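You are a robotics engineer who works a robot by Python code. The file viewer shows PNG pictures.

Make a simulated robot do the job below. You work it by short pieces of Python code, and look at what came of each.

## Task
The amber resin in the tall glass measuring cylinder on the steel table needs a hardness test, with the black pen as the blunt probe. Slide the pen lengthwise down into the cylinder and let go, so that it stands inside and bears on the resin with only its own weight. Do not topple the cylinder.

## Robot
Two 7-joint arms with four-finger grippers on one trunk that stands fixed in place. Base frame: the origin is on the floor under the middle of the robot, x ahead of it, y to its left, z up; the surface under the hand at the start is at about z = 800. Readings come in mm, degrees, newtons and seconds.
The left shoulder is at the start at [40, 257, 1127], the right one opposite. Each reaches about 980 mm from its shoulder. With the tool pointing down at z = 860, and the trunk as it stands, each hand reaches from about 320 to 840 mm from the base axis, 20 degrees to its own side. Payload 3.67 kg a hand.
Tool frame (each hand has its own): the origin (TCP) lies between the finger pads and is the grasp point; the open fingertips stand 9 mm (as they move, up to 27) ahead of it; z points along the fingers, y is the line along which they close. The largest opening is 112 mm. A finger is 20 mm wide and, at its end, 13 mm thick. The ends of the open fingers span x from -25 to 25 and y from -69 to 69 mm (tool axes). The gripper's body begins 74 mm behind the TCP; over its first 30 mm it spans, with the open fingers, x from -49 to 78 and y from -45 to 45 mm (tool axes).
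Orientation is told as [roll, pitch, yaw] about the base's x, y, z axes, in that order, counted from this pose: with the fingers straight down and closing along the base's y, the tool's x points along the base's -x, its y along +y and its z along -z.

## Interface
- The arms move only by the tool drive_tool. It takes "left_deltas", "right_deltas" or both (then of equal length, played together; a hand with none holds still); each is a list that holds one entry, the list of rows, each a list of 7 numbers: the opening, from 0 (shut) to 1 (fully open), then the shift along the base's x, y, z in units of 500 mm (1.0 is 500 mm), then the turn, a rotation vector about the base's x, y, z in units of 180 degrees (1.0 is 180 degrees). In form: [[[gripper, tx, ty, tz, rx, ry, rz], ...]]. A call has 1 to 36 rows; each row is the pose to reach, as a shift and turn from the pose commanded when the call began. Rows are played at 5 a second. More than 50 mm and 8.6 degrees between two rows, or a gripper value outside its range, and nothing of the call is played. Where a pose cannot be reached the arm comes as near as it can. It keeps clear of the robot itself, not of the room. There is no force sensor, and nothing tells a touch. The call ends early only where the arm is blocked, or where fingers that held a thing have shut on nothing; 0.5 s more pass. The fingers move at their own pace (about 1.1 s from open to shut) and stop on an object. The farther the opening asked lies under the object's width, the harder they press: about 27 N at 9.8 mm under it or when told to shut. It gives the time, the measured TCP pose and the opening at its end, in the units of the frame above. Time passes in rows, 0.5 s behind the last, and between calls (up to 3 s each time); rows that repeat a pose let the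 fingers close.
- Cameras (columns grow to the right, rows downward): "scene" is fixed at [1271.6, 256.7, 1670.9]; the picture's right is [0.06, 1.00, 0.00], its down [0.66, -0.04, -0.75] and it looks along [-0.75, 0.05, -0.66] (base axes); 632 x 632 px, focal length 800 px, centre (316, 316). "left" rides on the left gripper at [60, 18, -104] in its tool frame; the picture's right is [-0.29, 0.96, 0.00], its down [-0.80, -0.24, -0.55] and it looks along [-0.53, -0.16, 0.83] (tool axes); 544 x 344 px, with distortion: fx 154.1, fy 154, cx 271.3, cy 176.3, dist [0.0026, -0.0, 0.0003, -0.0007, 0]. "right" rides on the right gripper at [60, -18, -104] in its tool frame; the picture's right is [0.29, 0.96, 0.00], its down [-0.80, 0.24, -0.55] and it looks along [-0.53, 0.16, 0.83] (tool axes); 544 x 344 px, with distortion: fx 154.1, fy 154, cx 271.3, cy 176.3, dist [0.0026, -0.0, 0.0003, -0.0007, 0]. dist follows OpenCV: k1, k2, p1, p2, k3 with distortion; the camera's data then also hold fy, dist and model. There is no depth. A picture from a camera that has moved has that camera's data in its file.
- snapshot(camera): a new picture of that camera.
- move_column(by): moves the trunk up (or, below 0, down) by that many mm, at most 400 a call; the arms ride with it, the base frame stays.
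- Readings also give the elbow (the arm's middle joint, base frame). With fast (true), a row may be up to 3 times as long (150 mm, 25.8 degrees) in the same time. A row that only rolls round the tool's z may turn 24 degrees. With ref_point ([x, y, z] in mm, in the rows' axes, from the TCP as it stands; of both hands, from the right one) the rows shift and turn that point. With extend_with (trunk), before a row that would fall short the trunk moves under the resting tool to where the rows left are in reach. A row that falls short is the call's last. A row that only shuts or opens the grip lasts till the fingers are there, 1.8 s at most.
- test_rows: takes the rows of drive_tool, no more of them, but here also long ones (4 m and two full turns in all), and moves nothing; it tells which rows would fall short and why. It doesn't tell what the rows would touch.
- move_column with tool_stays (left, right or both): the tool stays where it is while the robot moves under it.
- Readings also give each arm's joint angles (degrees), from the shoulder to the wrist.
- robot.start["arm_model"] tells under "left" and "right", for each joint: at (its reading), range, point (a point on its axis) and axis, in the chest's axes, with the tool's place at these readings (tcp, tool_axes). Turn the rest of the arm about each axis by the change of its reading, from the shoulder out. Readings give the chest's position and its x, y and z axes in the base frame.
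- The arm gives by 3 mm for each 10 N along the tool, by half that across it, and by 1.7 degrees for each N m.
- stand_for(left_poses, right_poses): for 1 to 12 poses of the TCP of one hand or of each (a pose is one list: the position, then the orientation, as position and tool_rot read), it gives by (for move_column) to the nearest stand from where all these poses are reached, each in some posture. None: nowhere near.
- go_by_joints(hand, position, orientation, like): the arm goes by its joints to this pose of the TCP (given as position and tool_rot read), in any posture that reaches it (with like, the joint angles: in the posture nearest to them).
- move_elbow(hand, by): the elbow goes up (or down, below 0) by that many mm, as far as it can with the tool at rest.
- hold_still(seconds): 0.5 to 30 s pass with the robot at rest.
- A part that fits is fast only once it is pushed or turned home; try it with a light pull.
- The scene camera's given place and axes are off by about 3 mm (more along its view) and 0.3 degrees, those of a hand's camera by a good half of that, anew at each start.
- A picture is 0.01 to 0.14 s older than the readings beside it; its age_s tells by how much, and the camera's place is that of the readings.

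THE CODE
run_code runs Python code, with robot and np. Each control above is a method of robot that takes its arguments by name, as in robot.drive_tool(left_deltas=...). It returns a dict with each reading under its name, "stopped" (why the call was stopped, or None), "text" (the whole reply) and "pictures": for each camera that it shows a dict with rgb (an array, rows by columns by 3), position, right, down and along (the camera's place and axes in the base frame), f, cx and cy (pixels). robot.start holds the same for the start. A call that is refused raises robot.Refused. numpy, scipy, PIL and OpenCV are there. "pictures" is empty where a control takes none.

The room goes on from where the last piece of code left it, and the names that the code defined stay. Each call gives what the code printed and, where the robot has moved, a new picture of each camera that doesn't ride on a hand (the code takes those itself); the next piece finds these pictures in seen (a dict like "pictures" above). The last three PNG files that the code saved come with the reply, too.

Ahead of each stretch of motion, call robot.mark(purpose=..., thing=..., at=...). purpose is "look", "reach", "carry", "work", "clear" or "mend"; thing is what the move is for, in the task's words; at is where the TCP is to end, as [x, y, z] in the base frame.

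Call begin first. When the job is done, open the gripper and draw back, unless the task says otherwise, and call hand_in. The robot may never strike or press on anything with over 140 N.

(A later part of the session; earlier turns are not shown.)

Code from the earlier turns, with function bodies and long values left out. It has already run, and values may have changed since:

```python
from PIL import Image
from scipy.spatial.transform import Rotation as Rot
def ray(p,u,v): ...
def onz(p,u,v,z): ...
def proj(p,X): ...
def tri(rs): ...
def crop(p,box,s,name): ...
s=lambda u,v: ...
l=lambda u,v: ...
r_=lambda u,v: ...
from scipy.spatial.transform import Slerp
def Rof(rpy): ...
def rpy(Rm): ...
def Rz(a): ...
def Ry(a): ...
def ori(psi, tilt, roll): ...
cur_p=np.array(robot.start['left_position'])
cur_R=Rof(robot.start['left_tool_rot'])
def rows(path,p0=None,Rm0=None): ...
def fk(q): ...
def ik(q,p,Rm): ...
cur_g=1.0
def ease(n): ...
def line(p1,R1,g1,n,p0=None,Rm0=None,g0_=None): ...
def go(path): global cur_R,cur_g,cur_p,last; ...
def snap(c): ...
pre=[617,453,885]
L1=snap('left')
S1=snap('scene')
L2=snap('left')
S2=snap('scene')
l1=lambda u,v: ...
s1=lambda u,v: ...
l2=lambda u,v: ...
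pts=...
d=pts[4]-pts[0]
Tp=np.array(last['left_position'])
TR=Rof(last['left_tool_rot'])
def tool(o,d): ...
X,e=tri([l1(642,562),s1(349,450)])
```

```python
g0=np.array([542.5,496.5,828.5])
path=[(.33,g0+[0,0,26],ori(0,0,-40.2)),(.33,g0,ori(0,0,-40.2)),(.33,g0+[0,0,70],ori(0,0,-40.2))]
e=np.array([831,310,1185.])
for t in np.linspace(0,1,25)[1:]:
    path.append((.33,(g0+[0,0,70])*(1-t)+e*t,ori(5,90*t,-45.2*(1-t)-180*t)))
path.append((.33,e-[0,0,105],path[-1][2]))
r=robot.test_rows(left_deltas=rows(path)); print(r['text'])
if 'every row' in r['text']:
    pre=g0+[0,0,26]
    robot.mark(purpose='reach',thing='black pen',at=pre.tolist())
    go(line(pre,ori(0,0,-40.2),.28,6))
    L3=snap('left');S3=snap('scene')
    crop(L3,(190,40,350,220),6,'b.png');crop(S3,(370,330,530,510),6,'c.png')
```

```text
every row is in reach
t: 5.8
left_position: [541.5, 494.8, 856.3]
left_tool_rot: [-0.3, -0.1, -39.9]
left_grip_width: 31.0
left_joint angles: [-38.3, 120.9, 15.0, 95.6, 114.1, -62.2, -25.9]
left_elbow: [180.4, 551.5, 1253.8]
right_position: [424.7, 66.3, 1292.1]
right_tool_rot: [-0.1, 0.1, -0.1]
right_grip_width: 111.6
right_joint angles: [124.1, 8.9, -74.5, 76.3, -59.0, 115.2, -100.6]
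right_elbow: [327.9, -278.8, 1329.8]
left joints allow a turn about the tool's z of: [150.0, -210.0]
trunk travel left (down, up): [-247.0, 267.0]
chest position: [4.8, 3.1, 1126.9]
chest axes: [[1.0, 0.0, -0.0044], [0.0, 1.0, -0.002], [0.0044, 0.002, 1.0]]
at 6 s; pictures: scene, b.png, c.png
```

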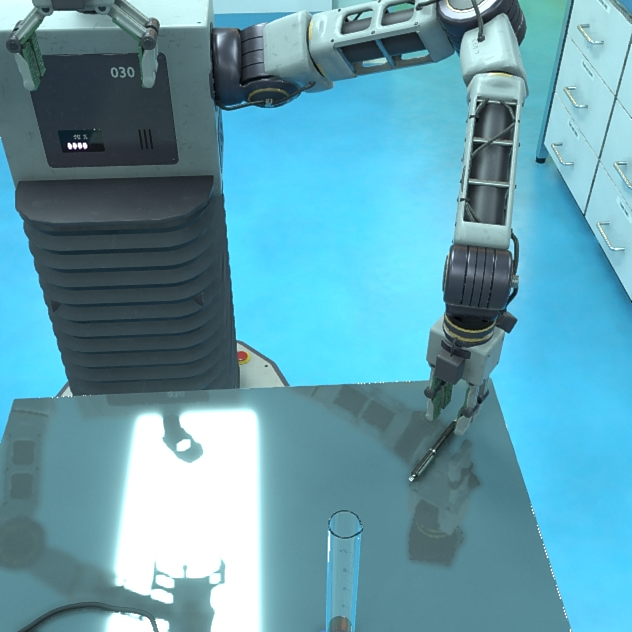

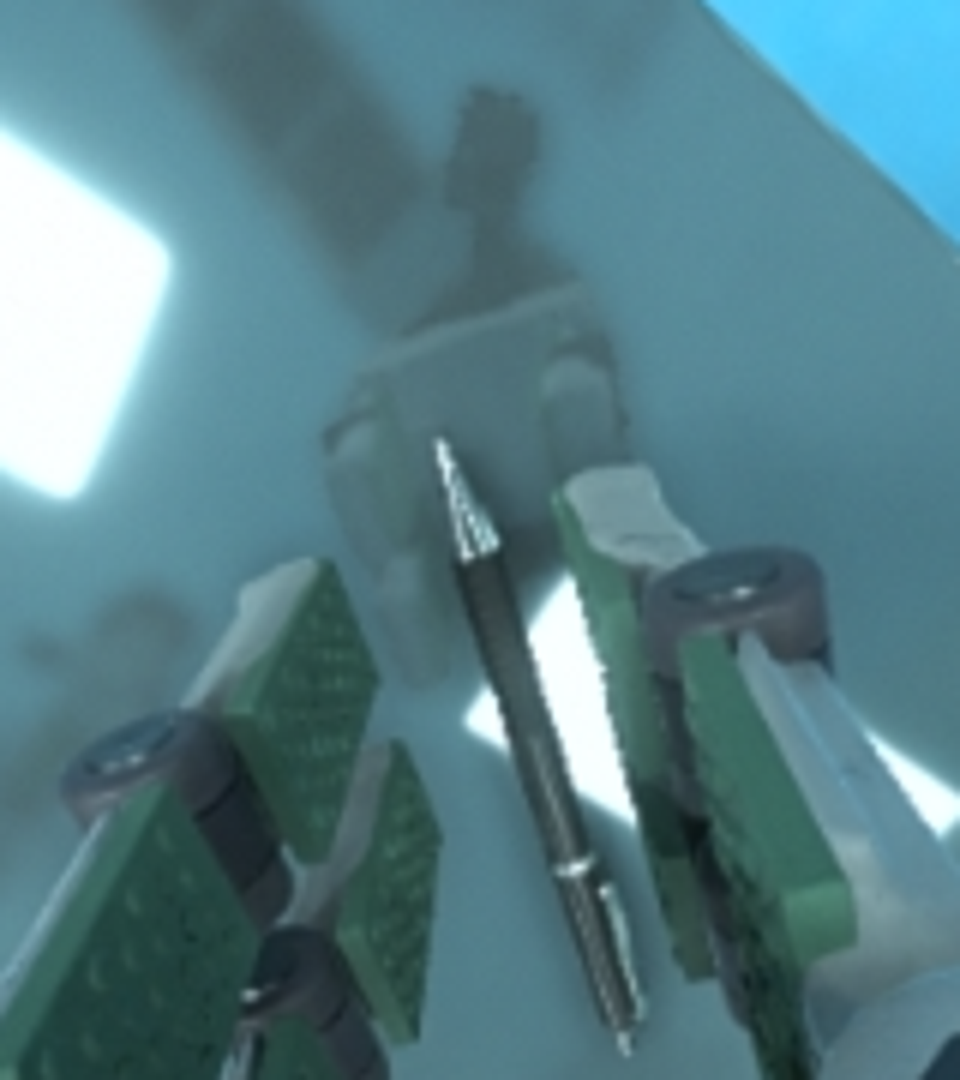

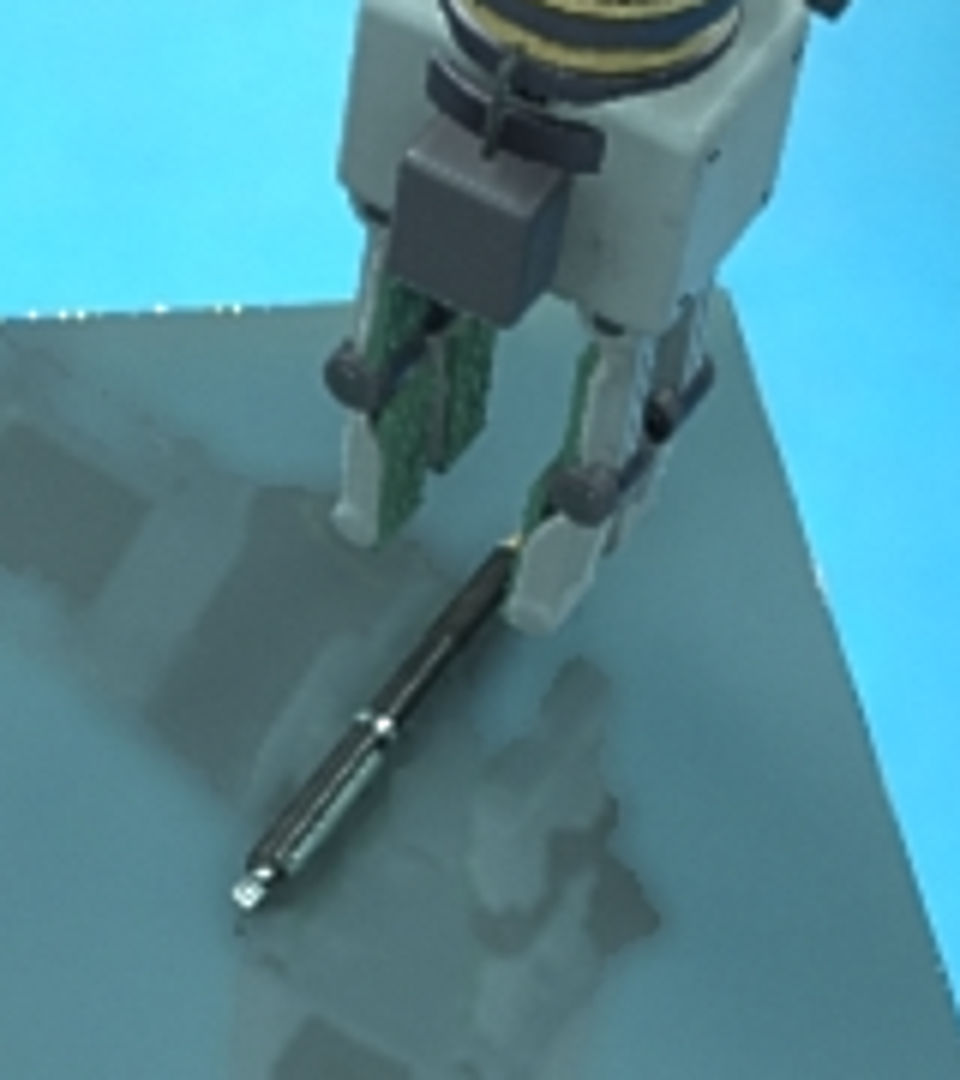

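```python
l3=lambda u,v:ray(L3,190+u/6,40+v/6)
for a,b in [((269,30),(439,437)),((328,198),(479,553)),((492,662),(575,866)),((567,905),(620,1030)),((584,943),(628,1055))]:
    X,e=tri([l2(*a),l3(*b)]);print(X.round(1),np.round(e,1))
r=robot.snapshot(camera='left');print(r['text'],L3['position'],r['pictures']['left']['position'])
```

```text
[517.7 517.9 807.4] [0.1 0.1]
[532.2 506.7 810.2] [0.1 0.1]
[582.5 465.  811.5] [0.2 0.2]
[619.5 431.8 810.3] [0.1 0.1]
[627.5 425.3 808.9] [0.2 0.2]
taken [507.3 548.1 959.1] [507.3 548.1 959.1]
at 6 s; pictures: none, as the robot has not moved
```

```python
g0=np.array([543.5,496.5,828.6]);Rg=ori(0,0,-40.2)
robot.mark(purpose='reach',thing='black pen',at=g0.tolist())
go(line(g0,Rg,.22,4)+[(0,g0,Rg)])
L4=snap('left');S4=snap('scene')
crop(L4,(190,70,350,250),6,'b.png');crop(S4,(370,330,530,510),6,'c.png')
```

```text
t: 7.5
left_position: [542.5, 495.3, 830.5]
left_tool_rot: [-0.2, 0.1, -40.3]
left_grip_width: 9.7
left_joint angles: [-42.2, 121.5, 15.7, 94.9, 113.5, -59.5, -25.9]
left_elbow: [189.6, 551.3, 1249.0]
right_position: [424.5, 66.5, 1292.2]
right_tool_rot: [-0.1, 0.1, -0.1]
right_grip_width: 111.6
right_joint angles: [124.2, 8.8, -74.5, 76.3, -59.0, 115.2, -100.6]
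right_elbow: [326.0, -280.2, 1331.7]
left joints allow a turn about the tool's z of: [150.0, -210.0]
trunk travel left (down, up): [-247.0, 267.0]
chest position: [4.6, 3.3, 1126.9]
chest axes: [[1.0, 0.0, -0.0043], [0.0, 1.0, -0.0022], [0.0043, 0.0022, 1.0]]
at 8 s; pictures: scene, b.png, c.png
```

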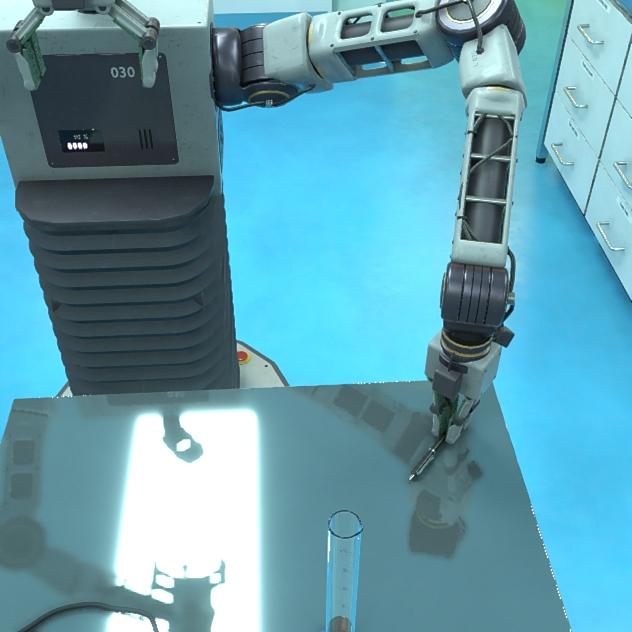

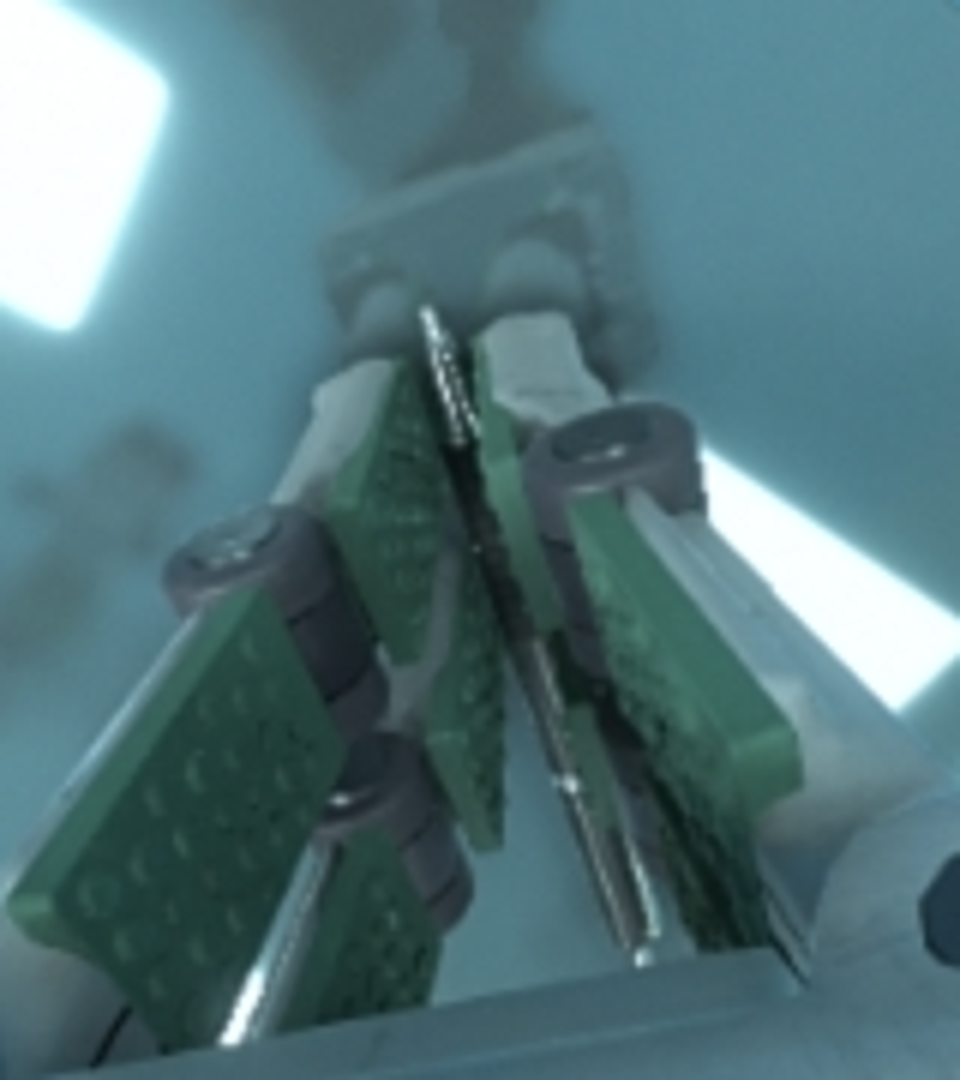

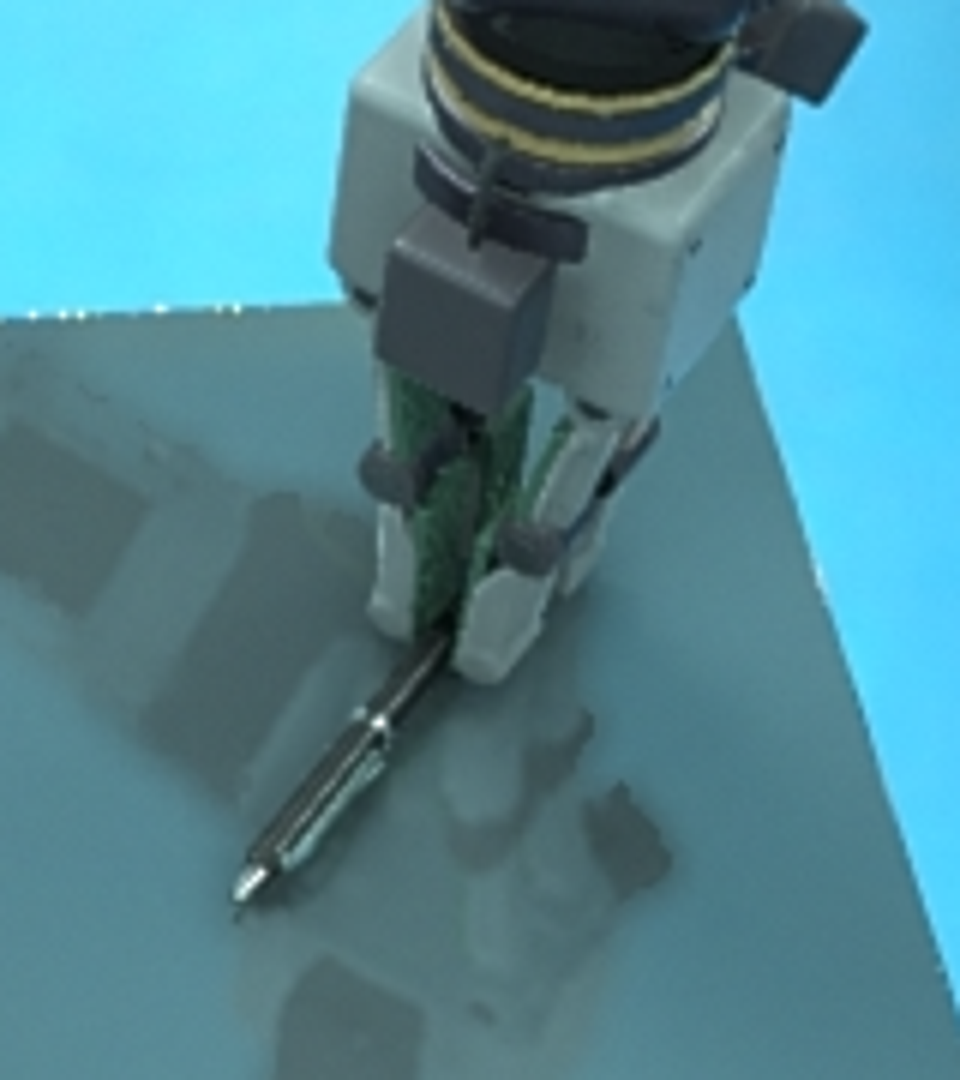

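```python
psi=5
Rf=ori(psi,90,-180); fz=Rf[:,2]
e=np.array([853,310,1188.])-fz*(23+50)
n=29; T=ease(n); path=[]
B=[g0,g0+[0,0,230],e-fz*110+[0,15,0],e]
m=25; TT=np.r_[np.zeros(3),ease(m),1]
for t,a in zip(T,TT):
    p=(1-t)**3*B[0]+3*t*(1-t)**2*B[1]+3*t*t*(1-t)*B[2]+t**3*B[3]
    path.append((0,p,ori(psi,90*a,(-40.2-psi)*(1-a)-180*a)))
st=[np.degrees(Rot.from_matrix(b[2]@a[2].T).magnitude()) for a,b in zip(path,path[1:])]
print(max(st))
for g,p,Rm in path[::2]: print(p.round(),(p+Rm@[-112,0,23]).round())
r=robot.test_rows(left_deltas=rows(path+[(0,e+fz*50,Rf),(0,e+fz*50-[0,0,110],Rf)]));print(r['text'])
if 'every row' in r['text'] and max(st)<8.5:
    robot.mark(purpose='carry',thing='black pen',at=e.tolist())
    go(path)
    L5=snap('left');S5=snap('scene');R5=snap('right')
    crop(L5,(210,100,360,250),7,'b.png');crop(S5,(250,320,450,560),5,'c.png');crop(R5,(0,0,544,344),2,'d.png')
```

```text
7.267275797502035
[544. 496. 835.] [629. 424. 812.]
[545. 494. 872.] [631. 422. 849.]
[551. 486. 920.] [631. 407. 901.]
[560. 474. 964.] [625. 381. 951.]
[ 573.  458. 1004.] [619. 354. 993.]
[ 588.  439. 1041.] [ 616.  329. 1024.]
[ 606.  418. 1073.] [ 617.  307. 1046.]
[ 627.  396. 1102.] [ 624.  290. 1059.]
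[ 649.  375. 1127.] [ 638.  278. 1066.]
[ 672.  354. 1147.] [ 659.  273. 1069.]
[ 697.  336. 1164.] [ 688.  273. 1069.]
[ 722.  321. 1176.] [ 722.  280. 1070.]
[ 747.  310. 1184.] [ 759.  292. 1072.]
[ 771.  305. 1188.] [ 793.  304. 1075.]
[ 780.  304. 1188.] [ 803.  306. 1076.]
every row is in reach
t: 13.8
left_position: [780.0, 301.9, 1189.1]
left_tool_rot: [83.4, 89.9, -91.4]
left_grip_width: 9.7
left_joint angles: [-40.9, 135.2, 36.6, 103.2, 10.2, -45.9, -62.7]
left_elbow: [233.5, 491.3, 1308.8]
right_position: [424.3, 66.5, 1292.3]
right_tool_rot: [-0.1, 0.1, -0.1]
right_grip_width: 111.6
right_joint angles: [124.2, 8.7, -74.5, 76.2, -59.0, 115.3, -100.6]
right_elbow: [329.0, -276.6, 1332.5]
left joints allow a turn about the tool's z of: [120.0, -260.0]
trunk travel left (down, up): [-247.0, 267.0]
chest position: [4.8, 1.2, 1125.5]
chest axes: [[1.0, 0.0, -0.0046], [0.0, 1.0, -0.0015], [0.0046, 0.0015, 1.0]]
at 14 s; pictures: scene, b.png, c.png, d.png
```

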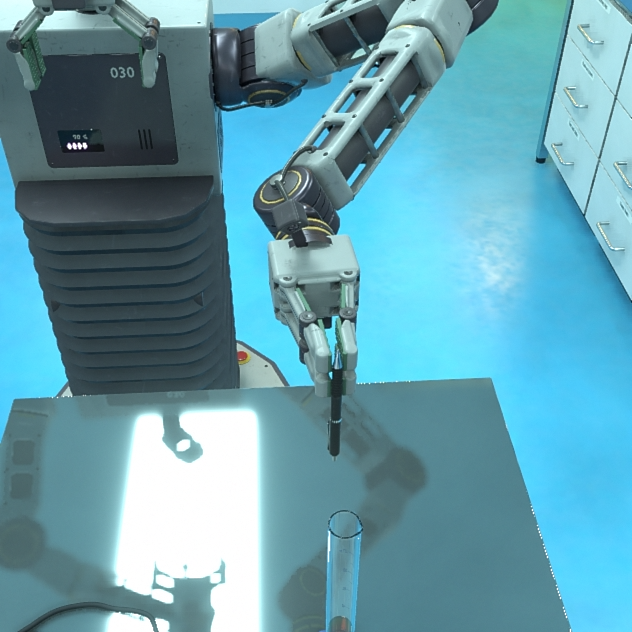

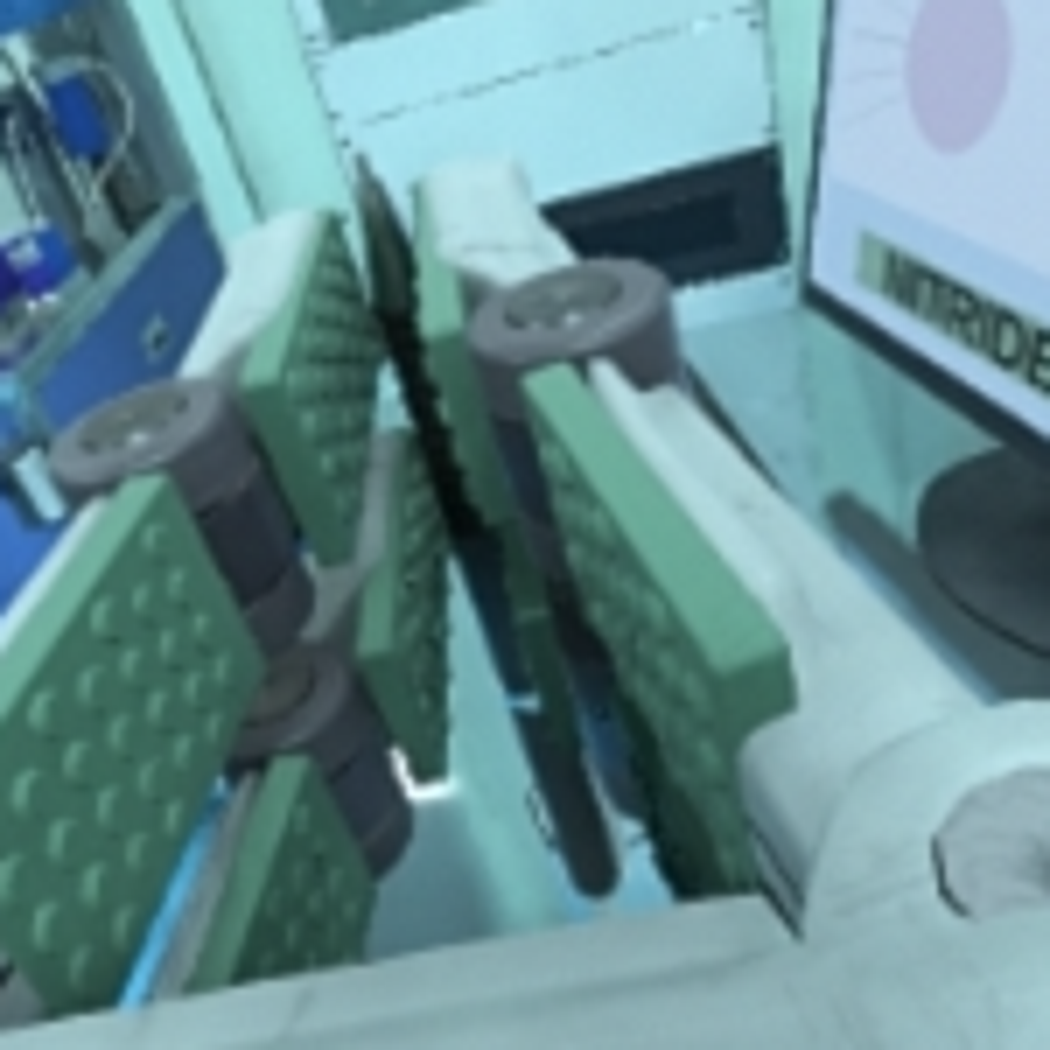

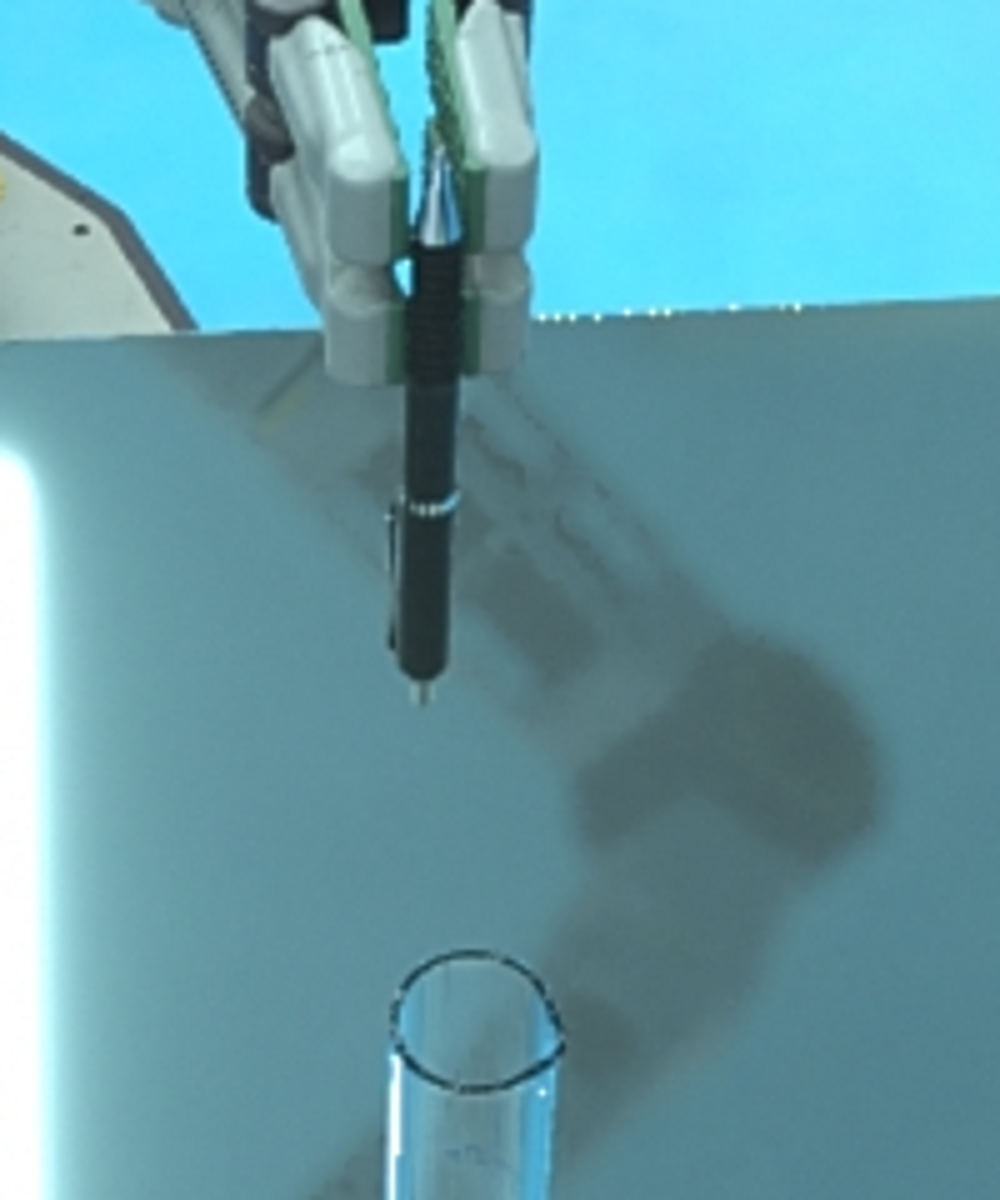

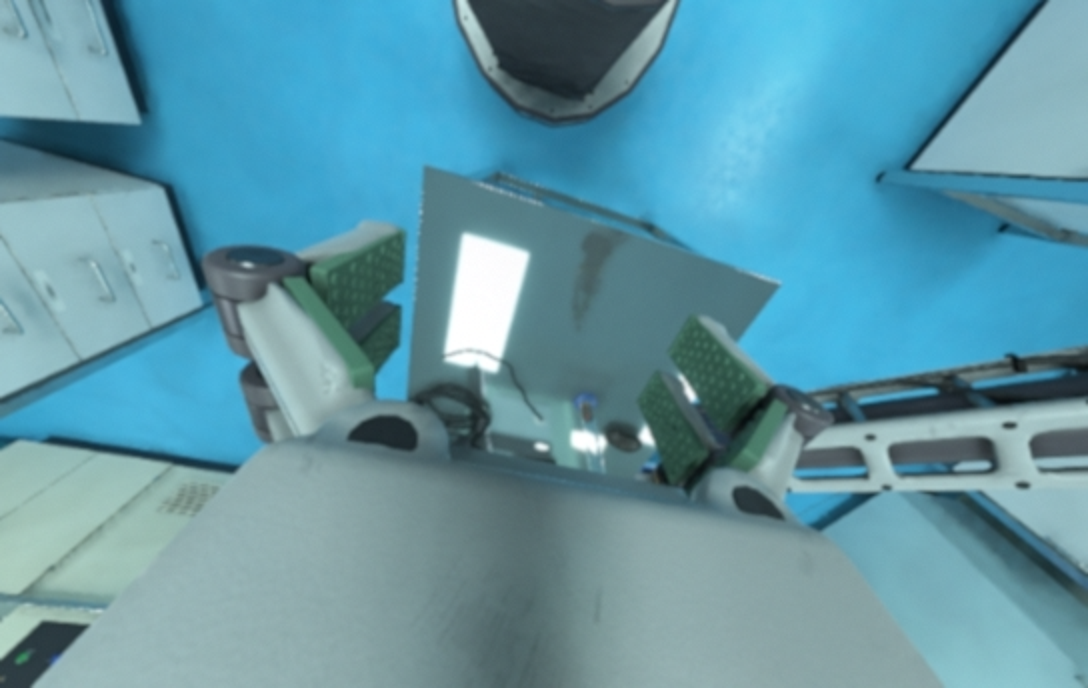

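```python
def avg(c,n=8):
    ps=[snap(c) for _ in range(n)];p=dict(ps[-1]);p['rgb']=np.mean([q['rgb'] for q in ps],0).round().astype(np.uint8);return p
L5=avg('left');S5=avg('scene',4)
from PIL import ImageOps,ImageDraw
def cc(p,box,s,name,circ=None):
    im=ImageOps.autocontrast(Image.fromarray(p['rgb']).crop(box)); im=im.resize((im.width*s,im.height*s),Image.BICUBIC)
    if circ is not None:
        dr=ImageDraw.Draw(im)
        for X in circ:
            u,v=(proj(p,X)-box[:2])*s; dr.ellipse((u-2,v-2,u+2,v+2),fill='red')
    im.save(name)
ring=lambda c,r:[np.array(c)+[r*np.cos(a),r*np.sin(a),0] for a in np.linspace(0,2*np.pi,24,endpoint=False)]
cc(L5,(265,185,320,240),18,'a.png');cc(L5,(265,185,320,240),18,'b.png',ring([852.2,309.8,1050],15))
Tp=np.array(last['left_position']);TR=Rof(last['left_tool_rot'])
print(TR.round(3),L5['position'],Tp+TR@[60,18,-104])
l5=lambda u,v:ray(L5,210+u/7,100+v/7); s5=lambda u,v:ray(S5,250+u/5,320+v/5)
for a,b in [((360,155),(440,143)),((527,700),(431,500)),((597,885),(423,668))]:
    X,e_=tri([l5(*a),s5(*b)]);print(X.round(1),(TR.T@(X-Tp)).round(1),np.round(e_,1))
```

```text
[[ 0.     0.091  0.996]
 [ 0.002 -0.996  0.091]
 [ 1.     0.002 -0.   ]] [ 677.8  276.8 1248.4] [ 678.06196863  274.65302635 1249.15197904]
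[ 799.6  304.5 1220.3] [31.2 -0.8 19.7] [0.3 0.3]
[ 800.7  305.2 1134.3] [-54.8  -1.5  20.9] [0.6 0.6]
[ 800.8  304.1 1087.9] [-101.2   -0.5   21. ] [0.1 0.1]
at 14 s; pictures: a.png, b.png
```

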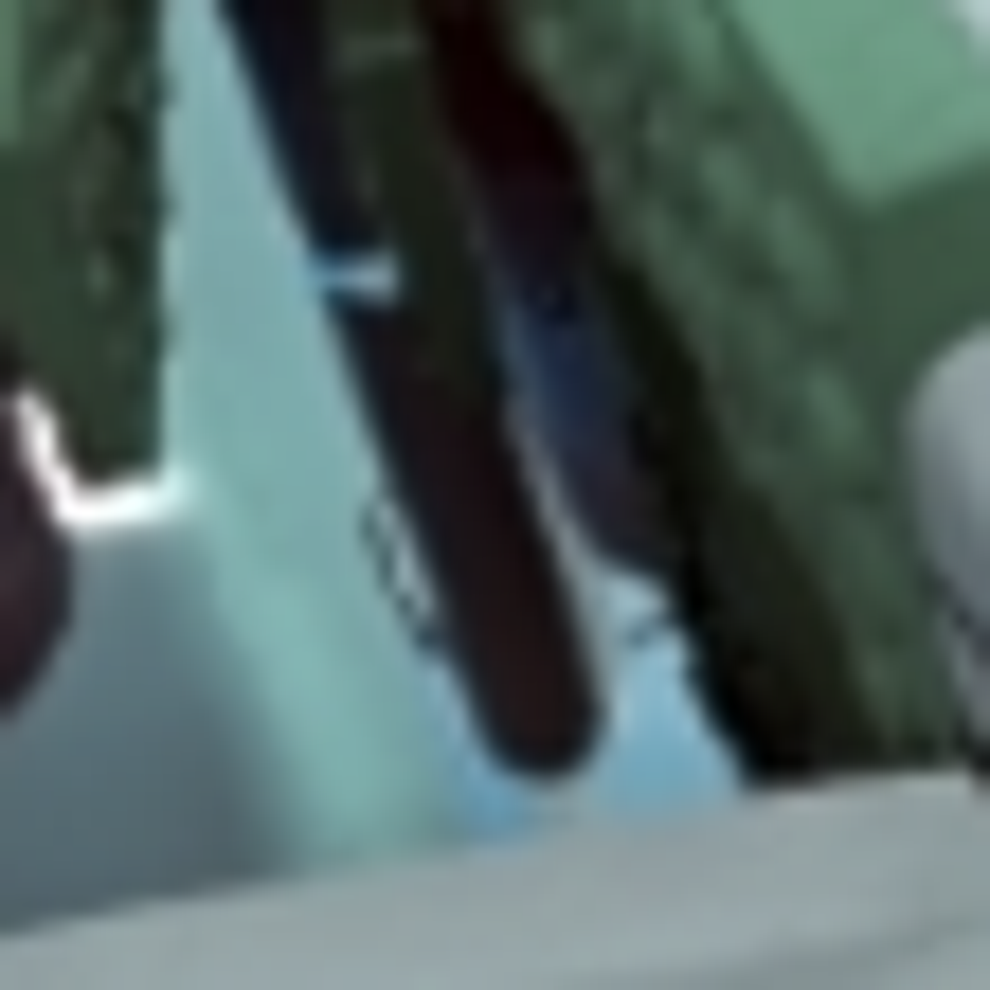

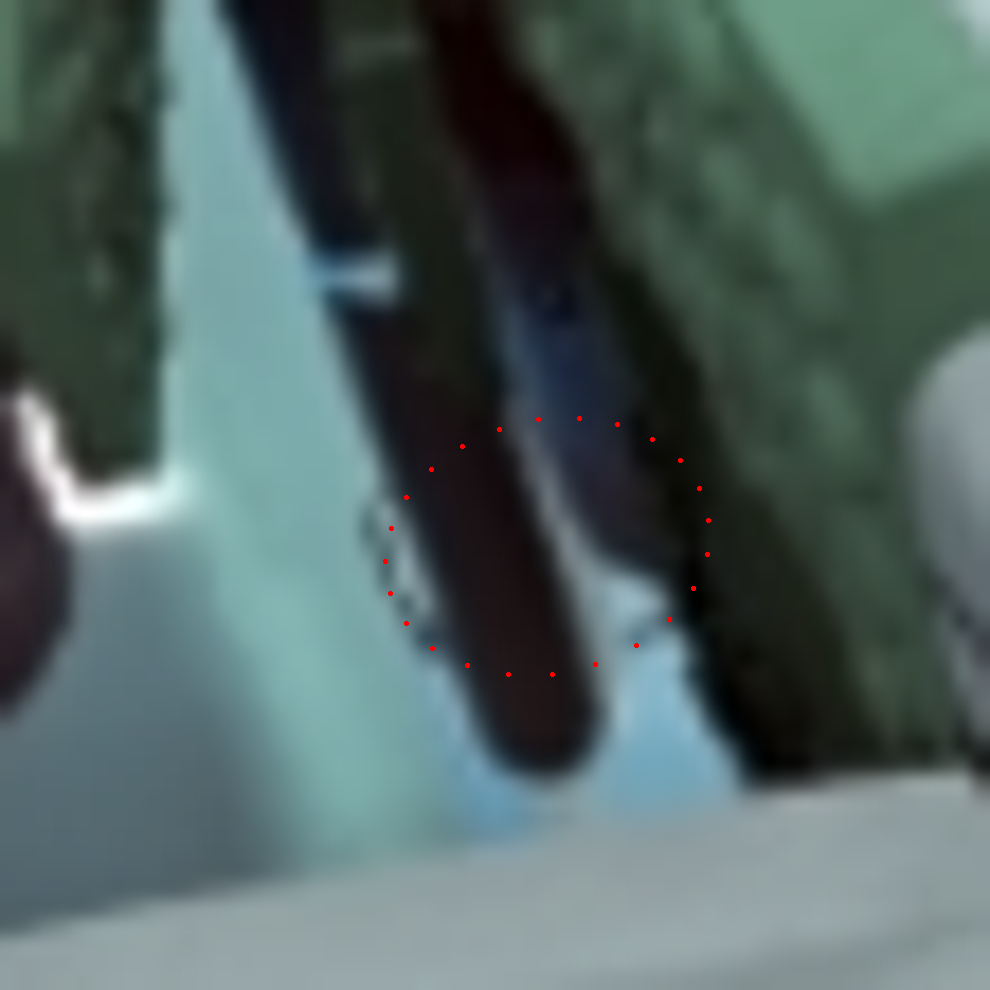

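```python
over=cur_p+[51.8,6.0,-17]
robot.mark(purpose='carry',thing='black pen',at=over.tolist())
p0=cur_p.copy()
go([(0,p0+np.array([51.8*(1-(1-t)**1.5),6*(1-(1-t)**1.5),-17*t**2]),Rf) for t in np.clip(ease(6),0,1)])
L6=avg('left',4);S6=avg('scene',3)
cc(L6,(265,185,320,240),18,'a.png',ring([852.6,309.8,1050.5],15));crop(S6,(270,370,420,570),6,'c.png')
```

```text
t: 15.2
left_position: [829.9, 309.1, 1172.8]
left_tool_rot: [90.0, 89.9, -84.9]
left_grip_width: 9.7
left_joint angles: [-48.0, 140.1, 38.1, 92.3, 7.7, -41.7, -58.7]
left_elbow: [266.7, 469.1, 1295.4]
right_position: [424.4, 66.5, 1292.2]
right_tool_rot: [-0.1, 0.1, -0.1]
right_grip_width: 111.6
right_joint angles: [124.2, 8.7, -74.4, 76.3, -59.0, 115.3, -100.5]
right_elbow: [329.0, -276.6, 1332.5]
left joints allow a turn about the tool's z of: [120.0, -250.0]
trunk travel left (down, up): [-247.0, 267.0]
chest position: [5.1, 1.1, 1125.5]
chest axes: [[1.0, 0.0, -0.0049], [0.0, 1.0, -0.0014], [0.0049, 0.0014, 1.0]]
at 15 s; pictures: scene, a.png, c.png
```

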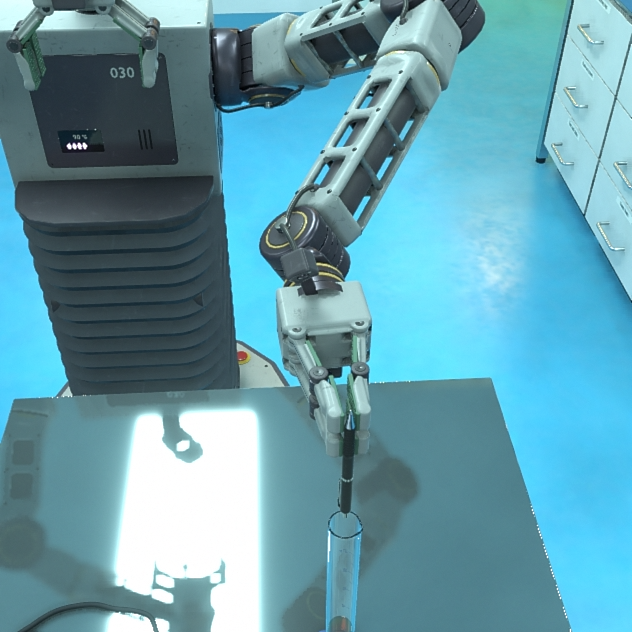

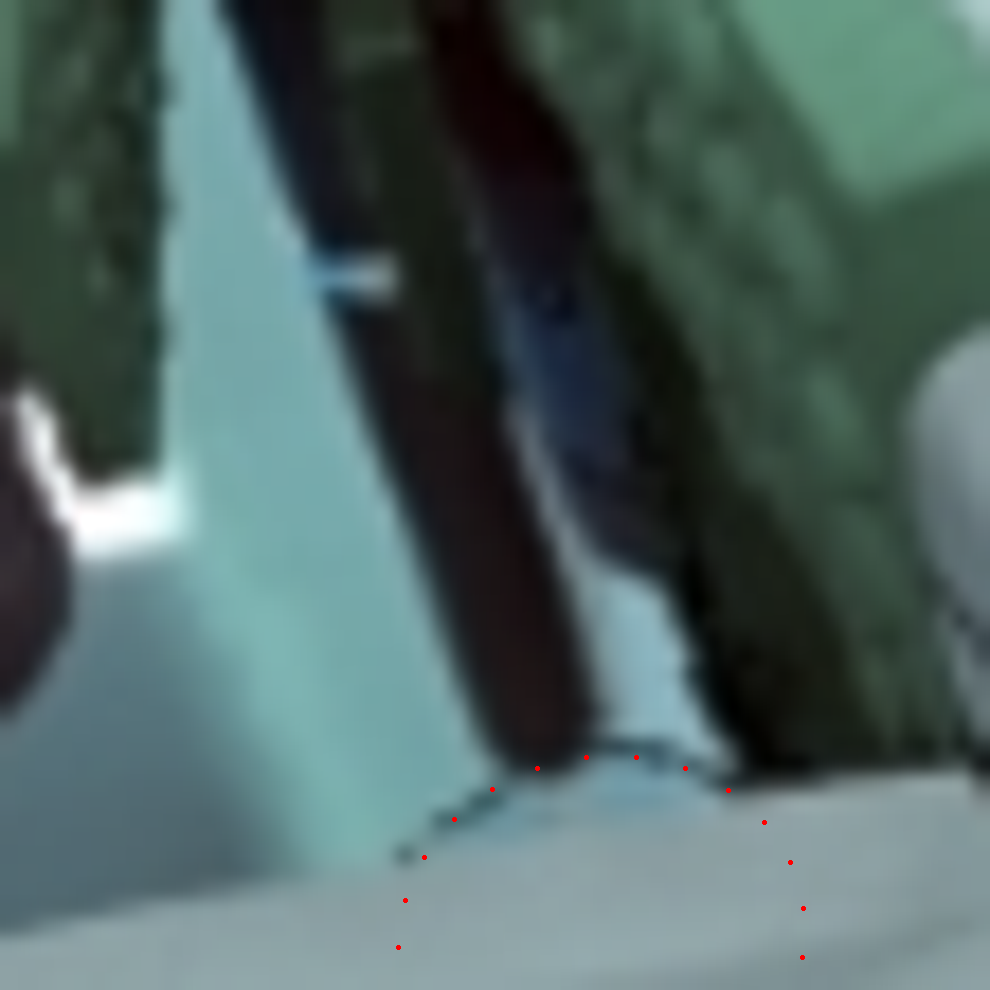

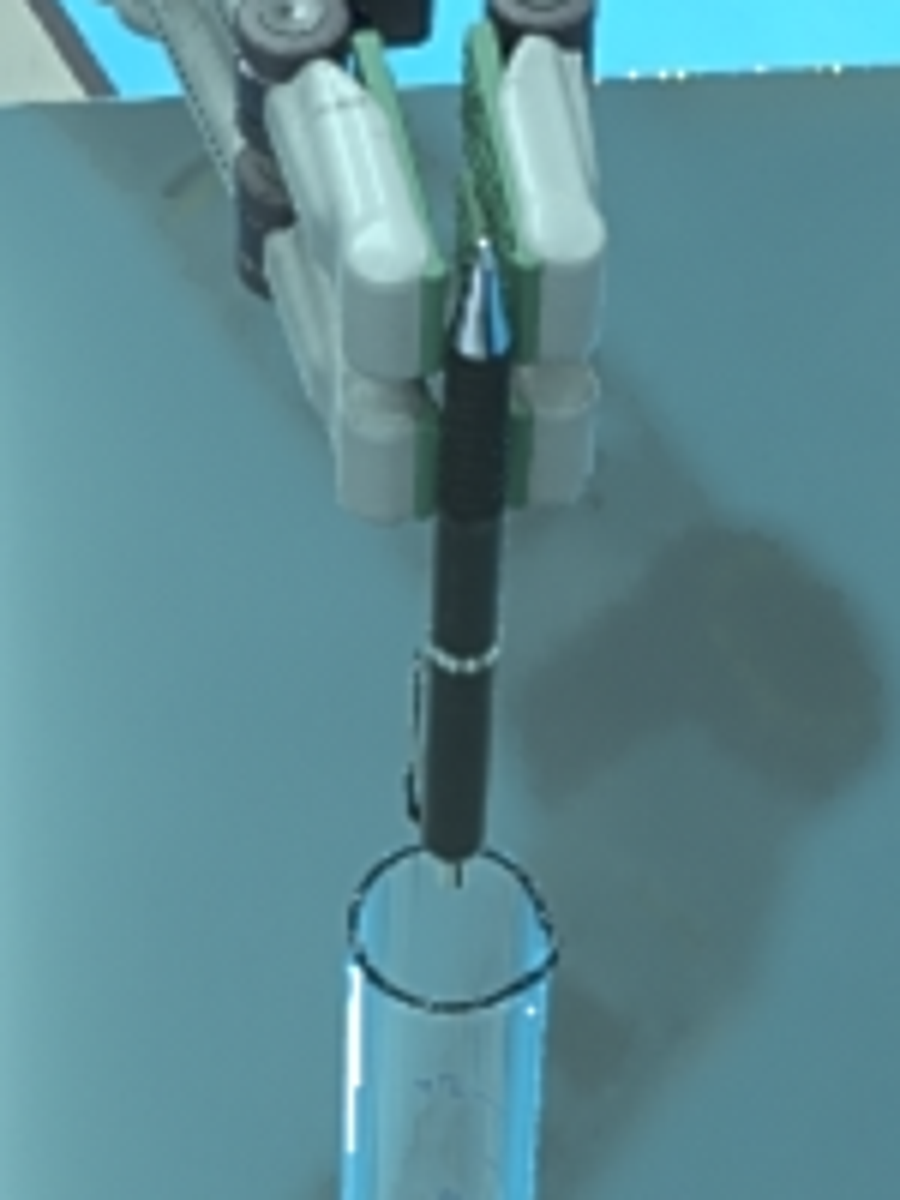

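```python
dn=np.array([cur_p[0]+1,cur_p[1],1080.5])
robot.mark(purpose='carry',thing='black pen',at=dn.tolist())
go(line(dn,Rf,0,10))
S7=avg('scene',3);crop(S7,(270,432,420,632),6,'c.png')
```

```text
t: 17.6
left_position: [832.2, 308.7, 1082.2]
left_tool_rot: [79.6, 89.7, -95.2]
left_grip_width: 9.7
left_joint angles: [-57.8, 139.5, 39.2, 92.2, -3.0, -46.9, -51.2]
left_elbow: [292.1, 470.7, 1255.6]
right_position: [424.4, 66.4, 1292.2]
right_tool_rot: [-0.1, 0.1, -0.1]
right_grip_width: 111.6
right_joint angles: [124.2, 8.8, -74.5, 76.4, -59.0, 115.2, -100.5]
right_elbow: [329.0, -276.6, 1332.5]
left joints allow a turn about the tool's z of: [130.0, -230.0]
trunk travel left (down, up): [-247.0, 267.0]
chest position: [5.7, 1.5, 1126.4]
chest axes: [[1.0, 0.0, -0.0049], [0.0, 1.0, -0.0014], [0.0049, 0.0014, 1.0]]
at 18 s; pictures: scene, c.png
```

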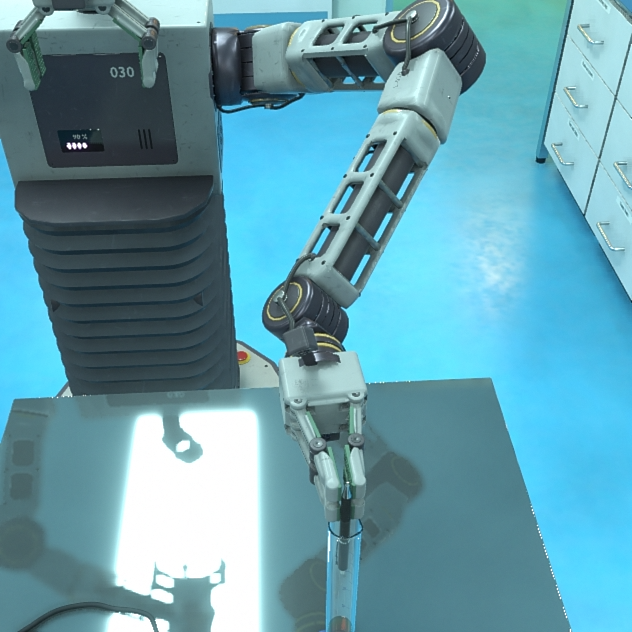

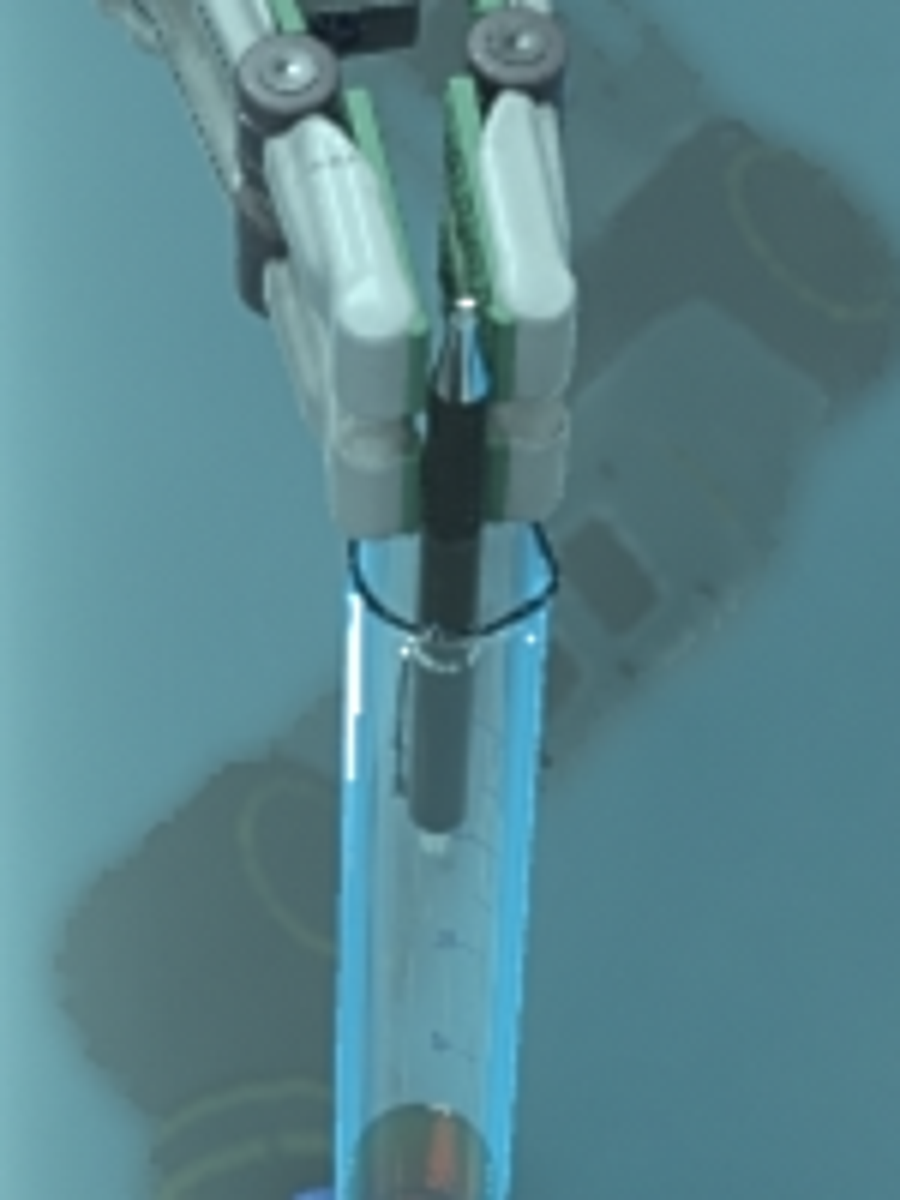

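```python
back=cur_p-fz*150+[0,0,40]
path=[(.25,cur_p.copy(),Rf)]+line(back,Rf,1.0,8,g0_=.25)
path=[(min(g,1),p,Rm) for g,p,Rm in path]
r=robot.test_rows(left_deltas=rows(path));print(r['text'])
if 'every row' in r['text']:
    robot.mark(purpose='clear',thing='black pen',at=back.tolist())
    go(path)
    S8=avg('scene',3);L8=avg('left',4);R8=avg('right',4)
    crop(S8,(290,492,400,632),8,'c.png');crop(L8,(220,120,350,250),8,'a.png');crop(R8,(250,140,370,260),9,'b.png')
```

```text
every row is in reach
t: 20.0
left_position: [683.3, 297.2, 1121.4]
left_tool_rot: [29.5, 89.6, -145.4]
left_grip_width: 111.3
left_joint angles: [-38.8, 123.9, 32.4, 122.9, 1.4, -57.7, -62.5]
left_elbow: [192.5, 537.0, 1275.6]
right_position: [424.7, 66.4, 1292.1]
right_tool_rot: [-0.1, 0.1, -0.1]
right_grip_width: 111.6
right_joint angles: [124.1, 8.7, -74.5, 76.2, -59.1, 115.2, -100.6]
right_elbow: [326.0, -278.4, 1332.1]
left joints allow a turn about the tool's z of: [130.0, -250.0]
trunk travel left (down, up): [-247.0, 267.0]
chest position: [3.7, 2.0, 1124.8]
chest axes: [[1.0, 0.0, -0.0043], [0.0, 1.0, -0.0016], [0.0043, 0.0016, 1.0]]
at 20 s; pictures: scene, c.png, a.png, b.png
```

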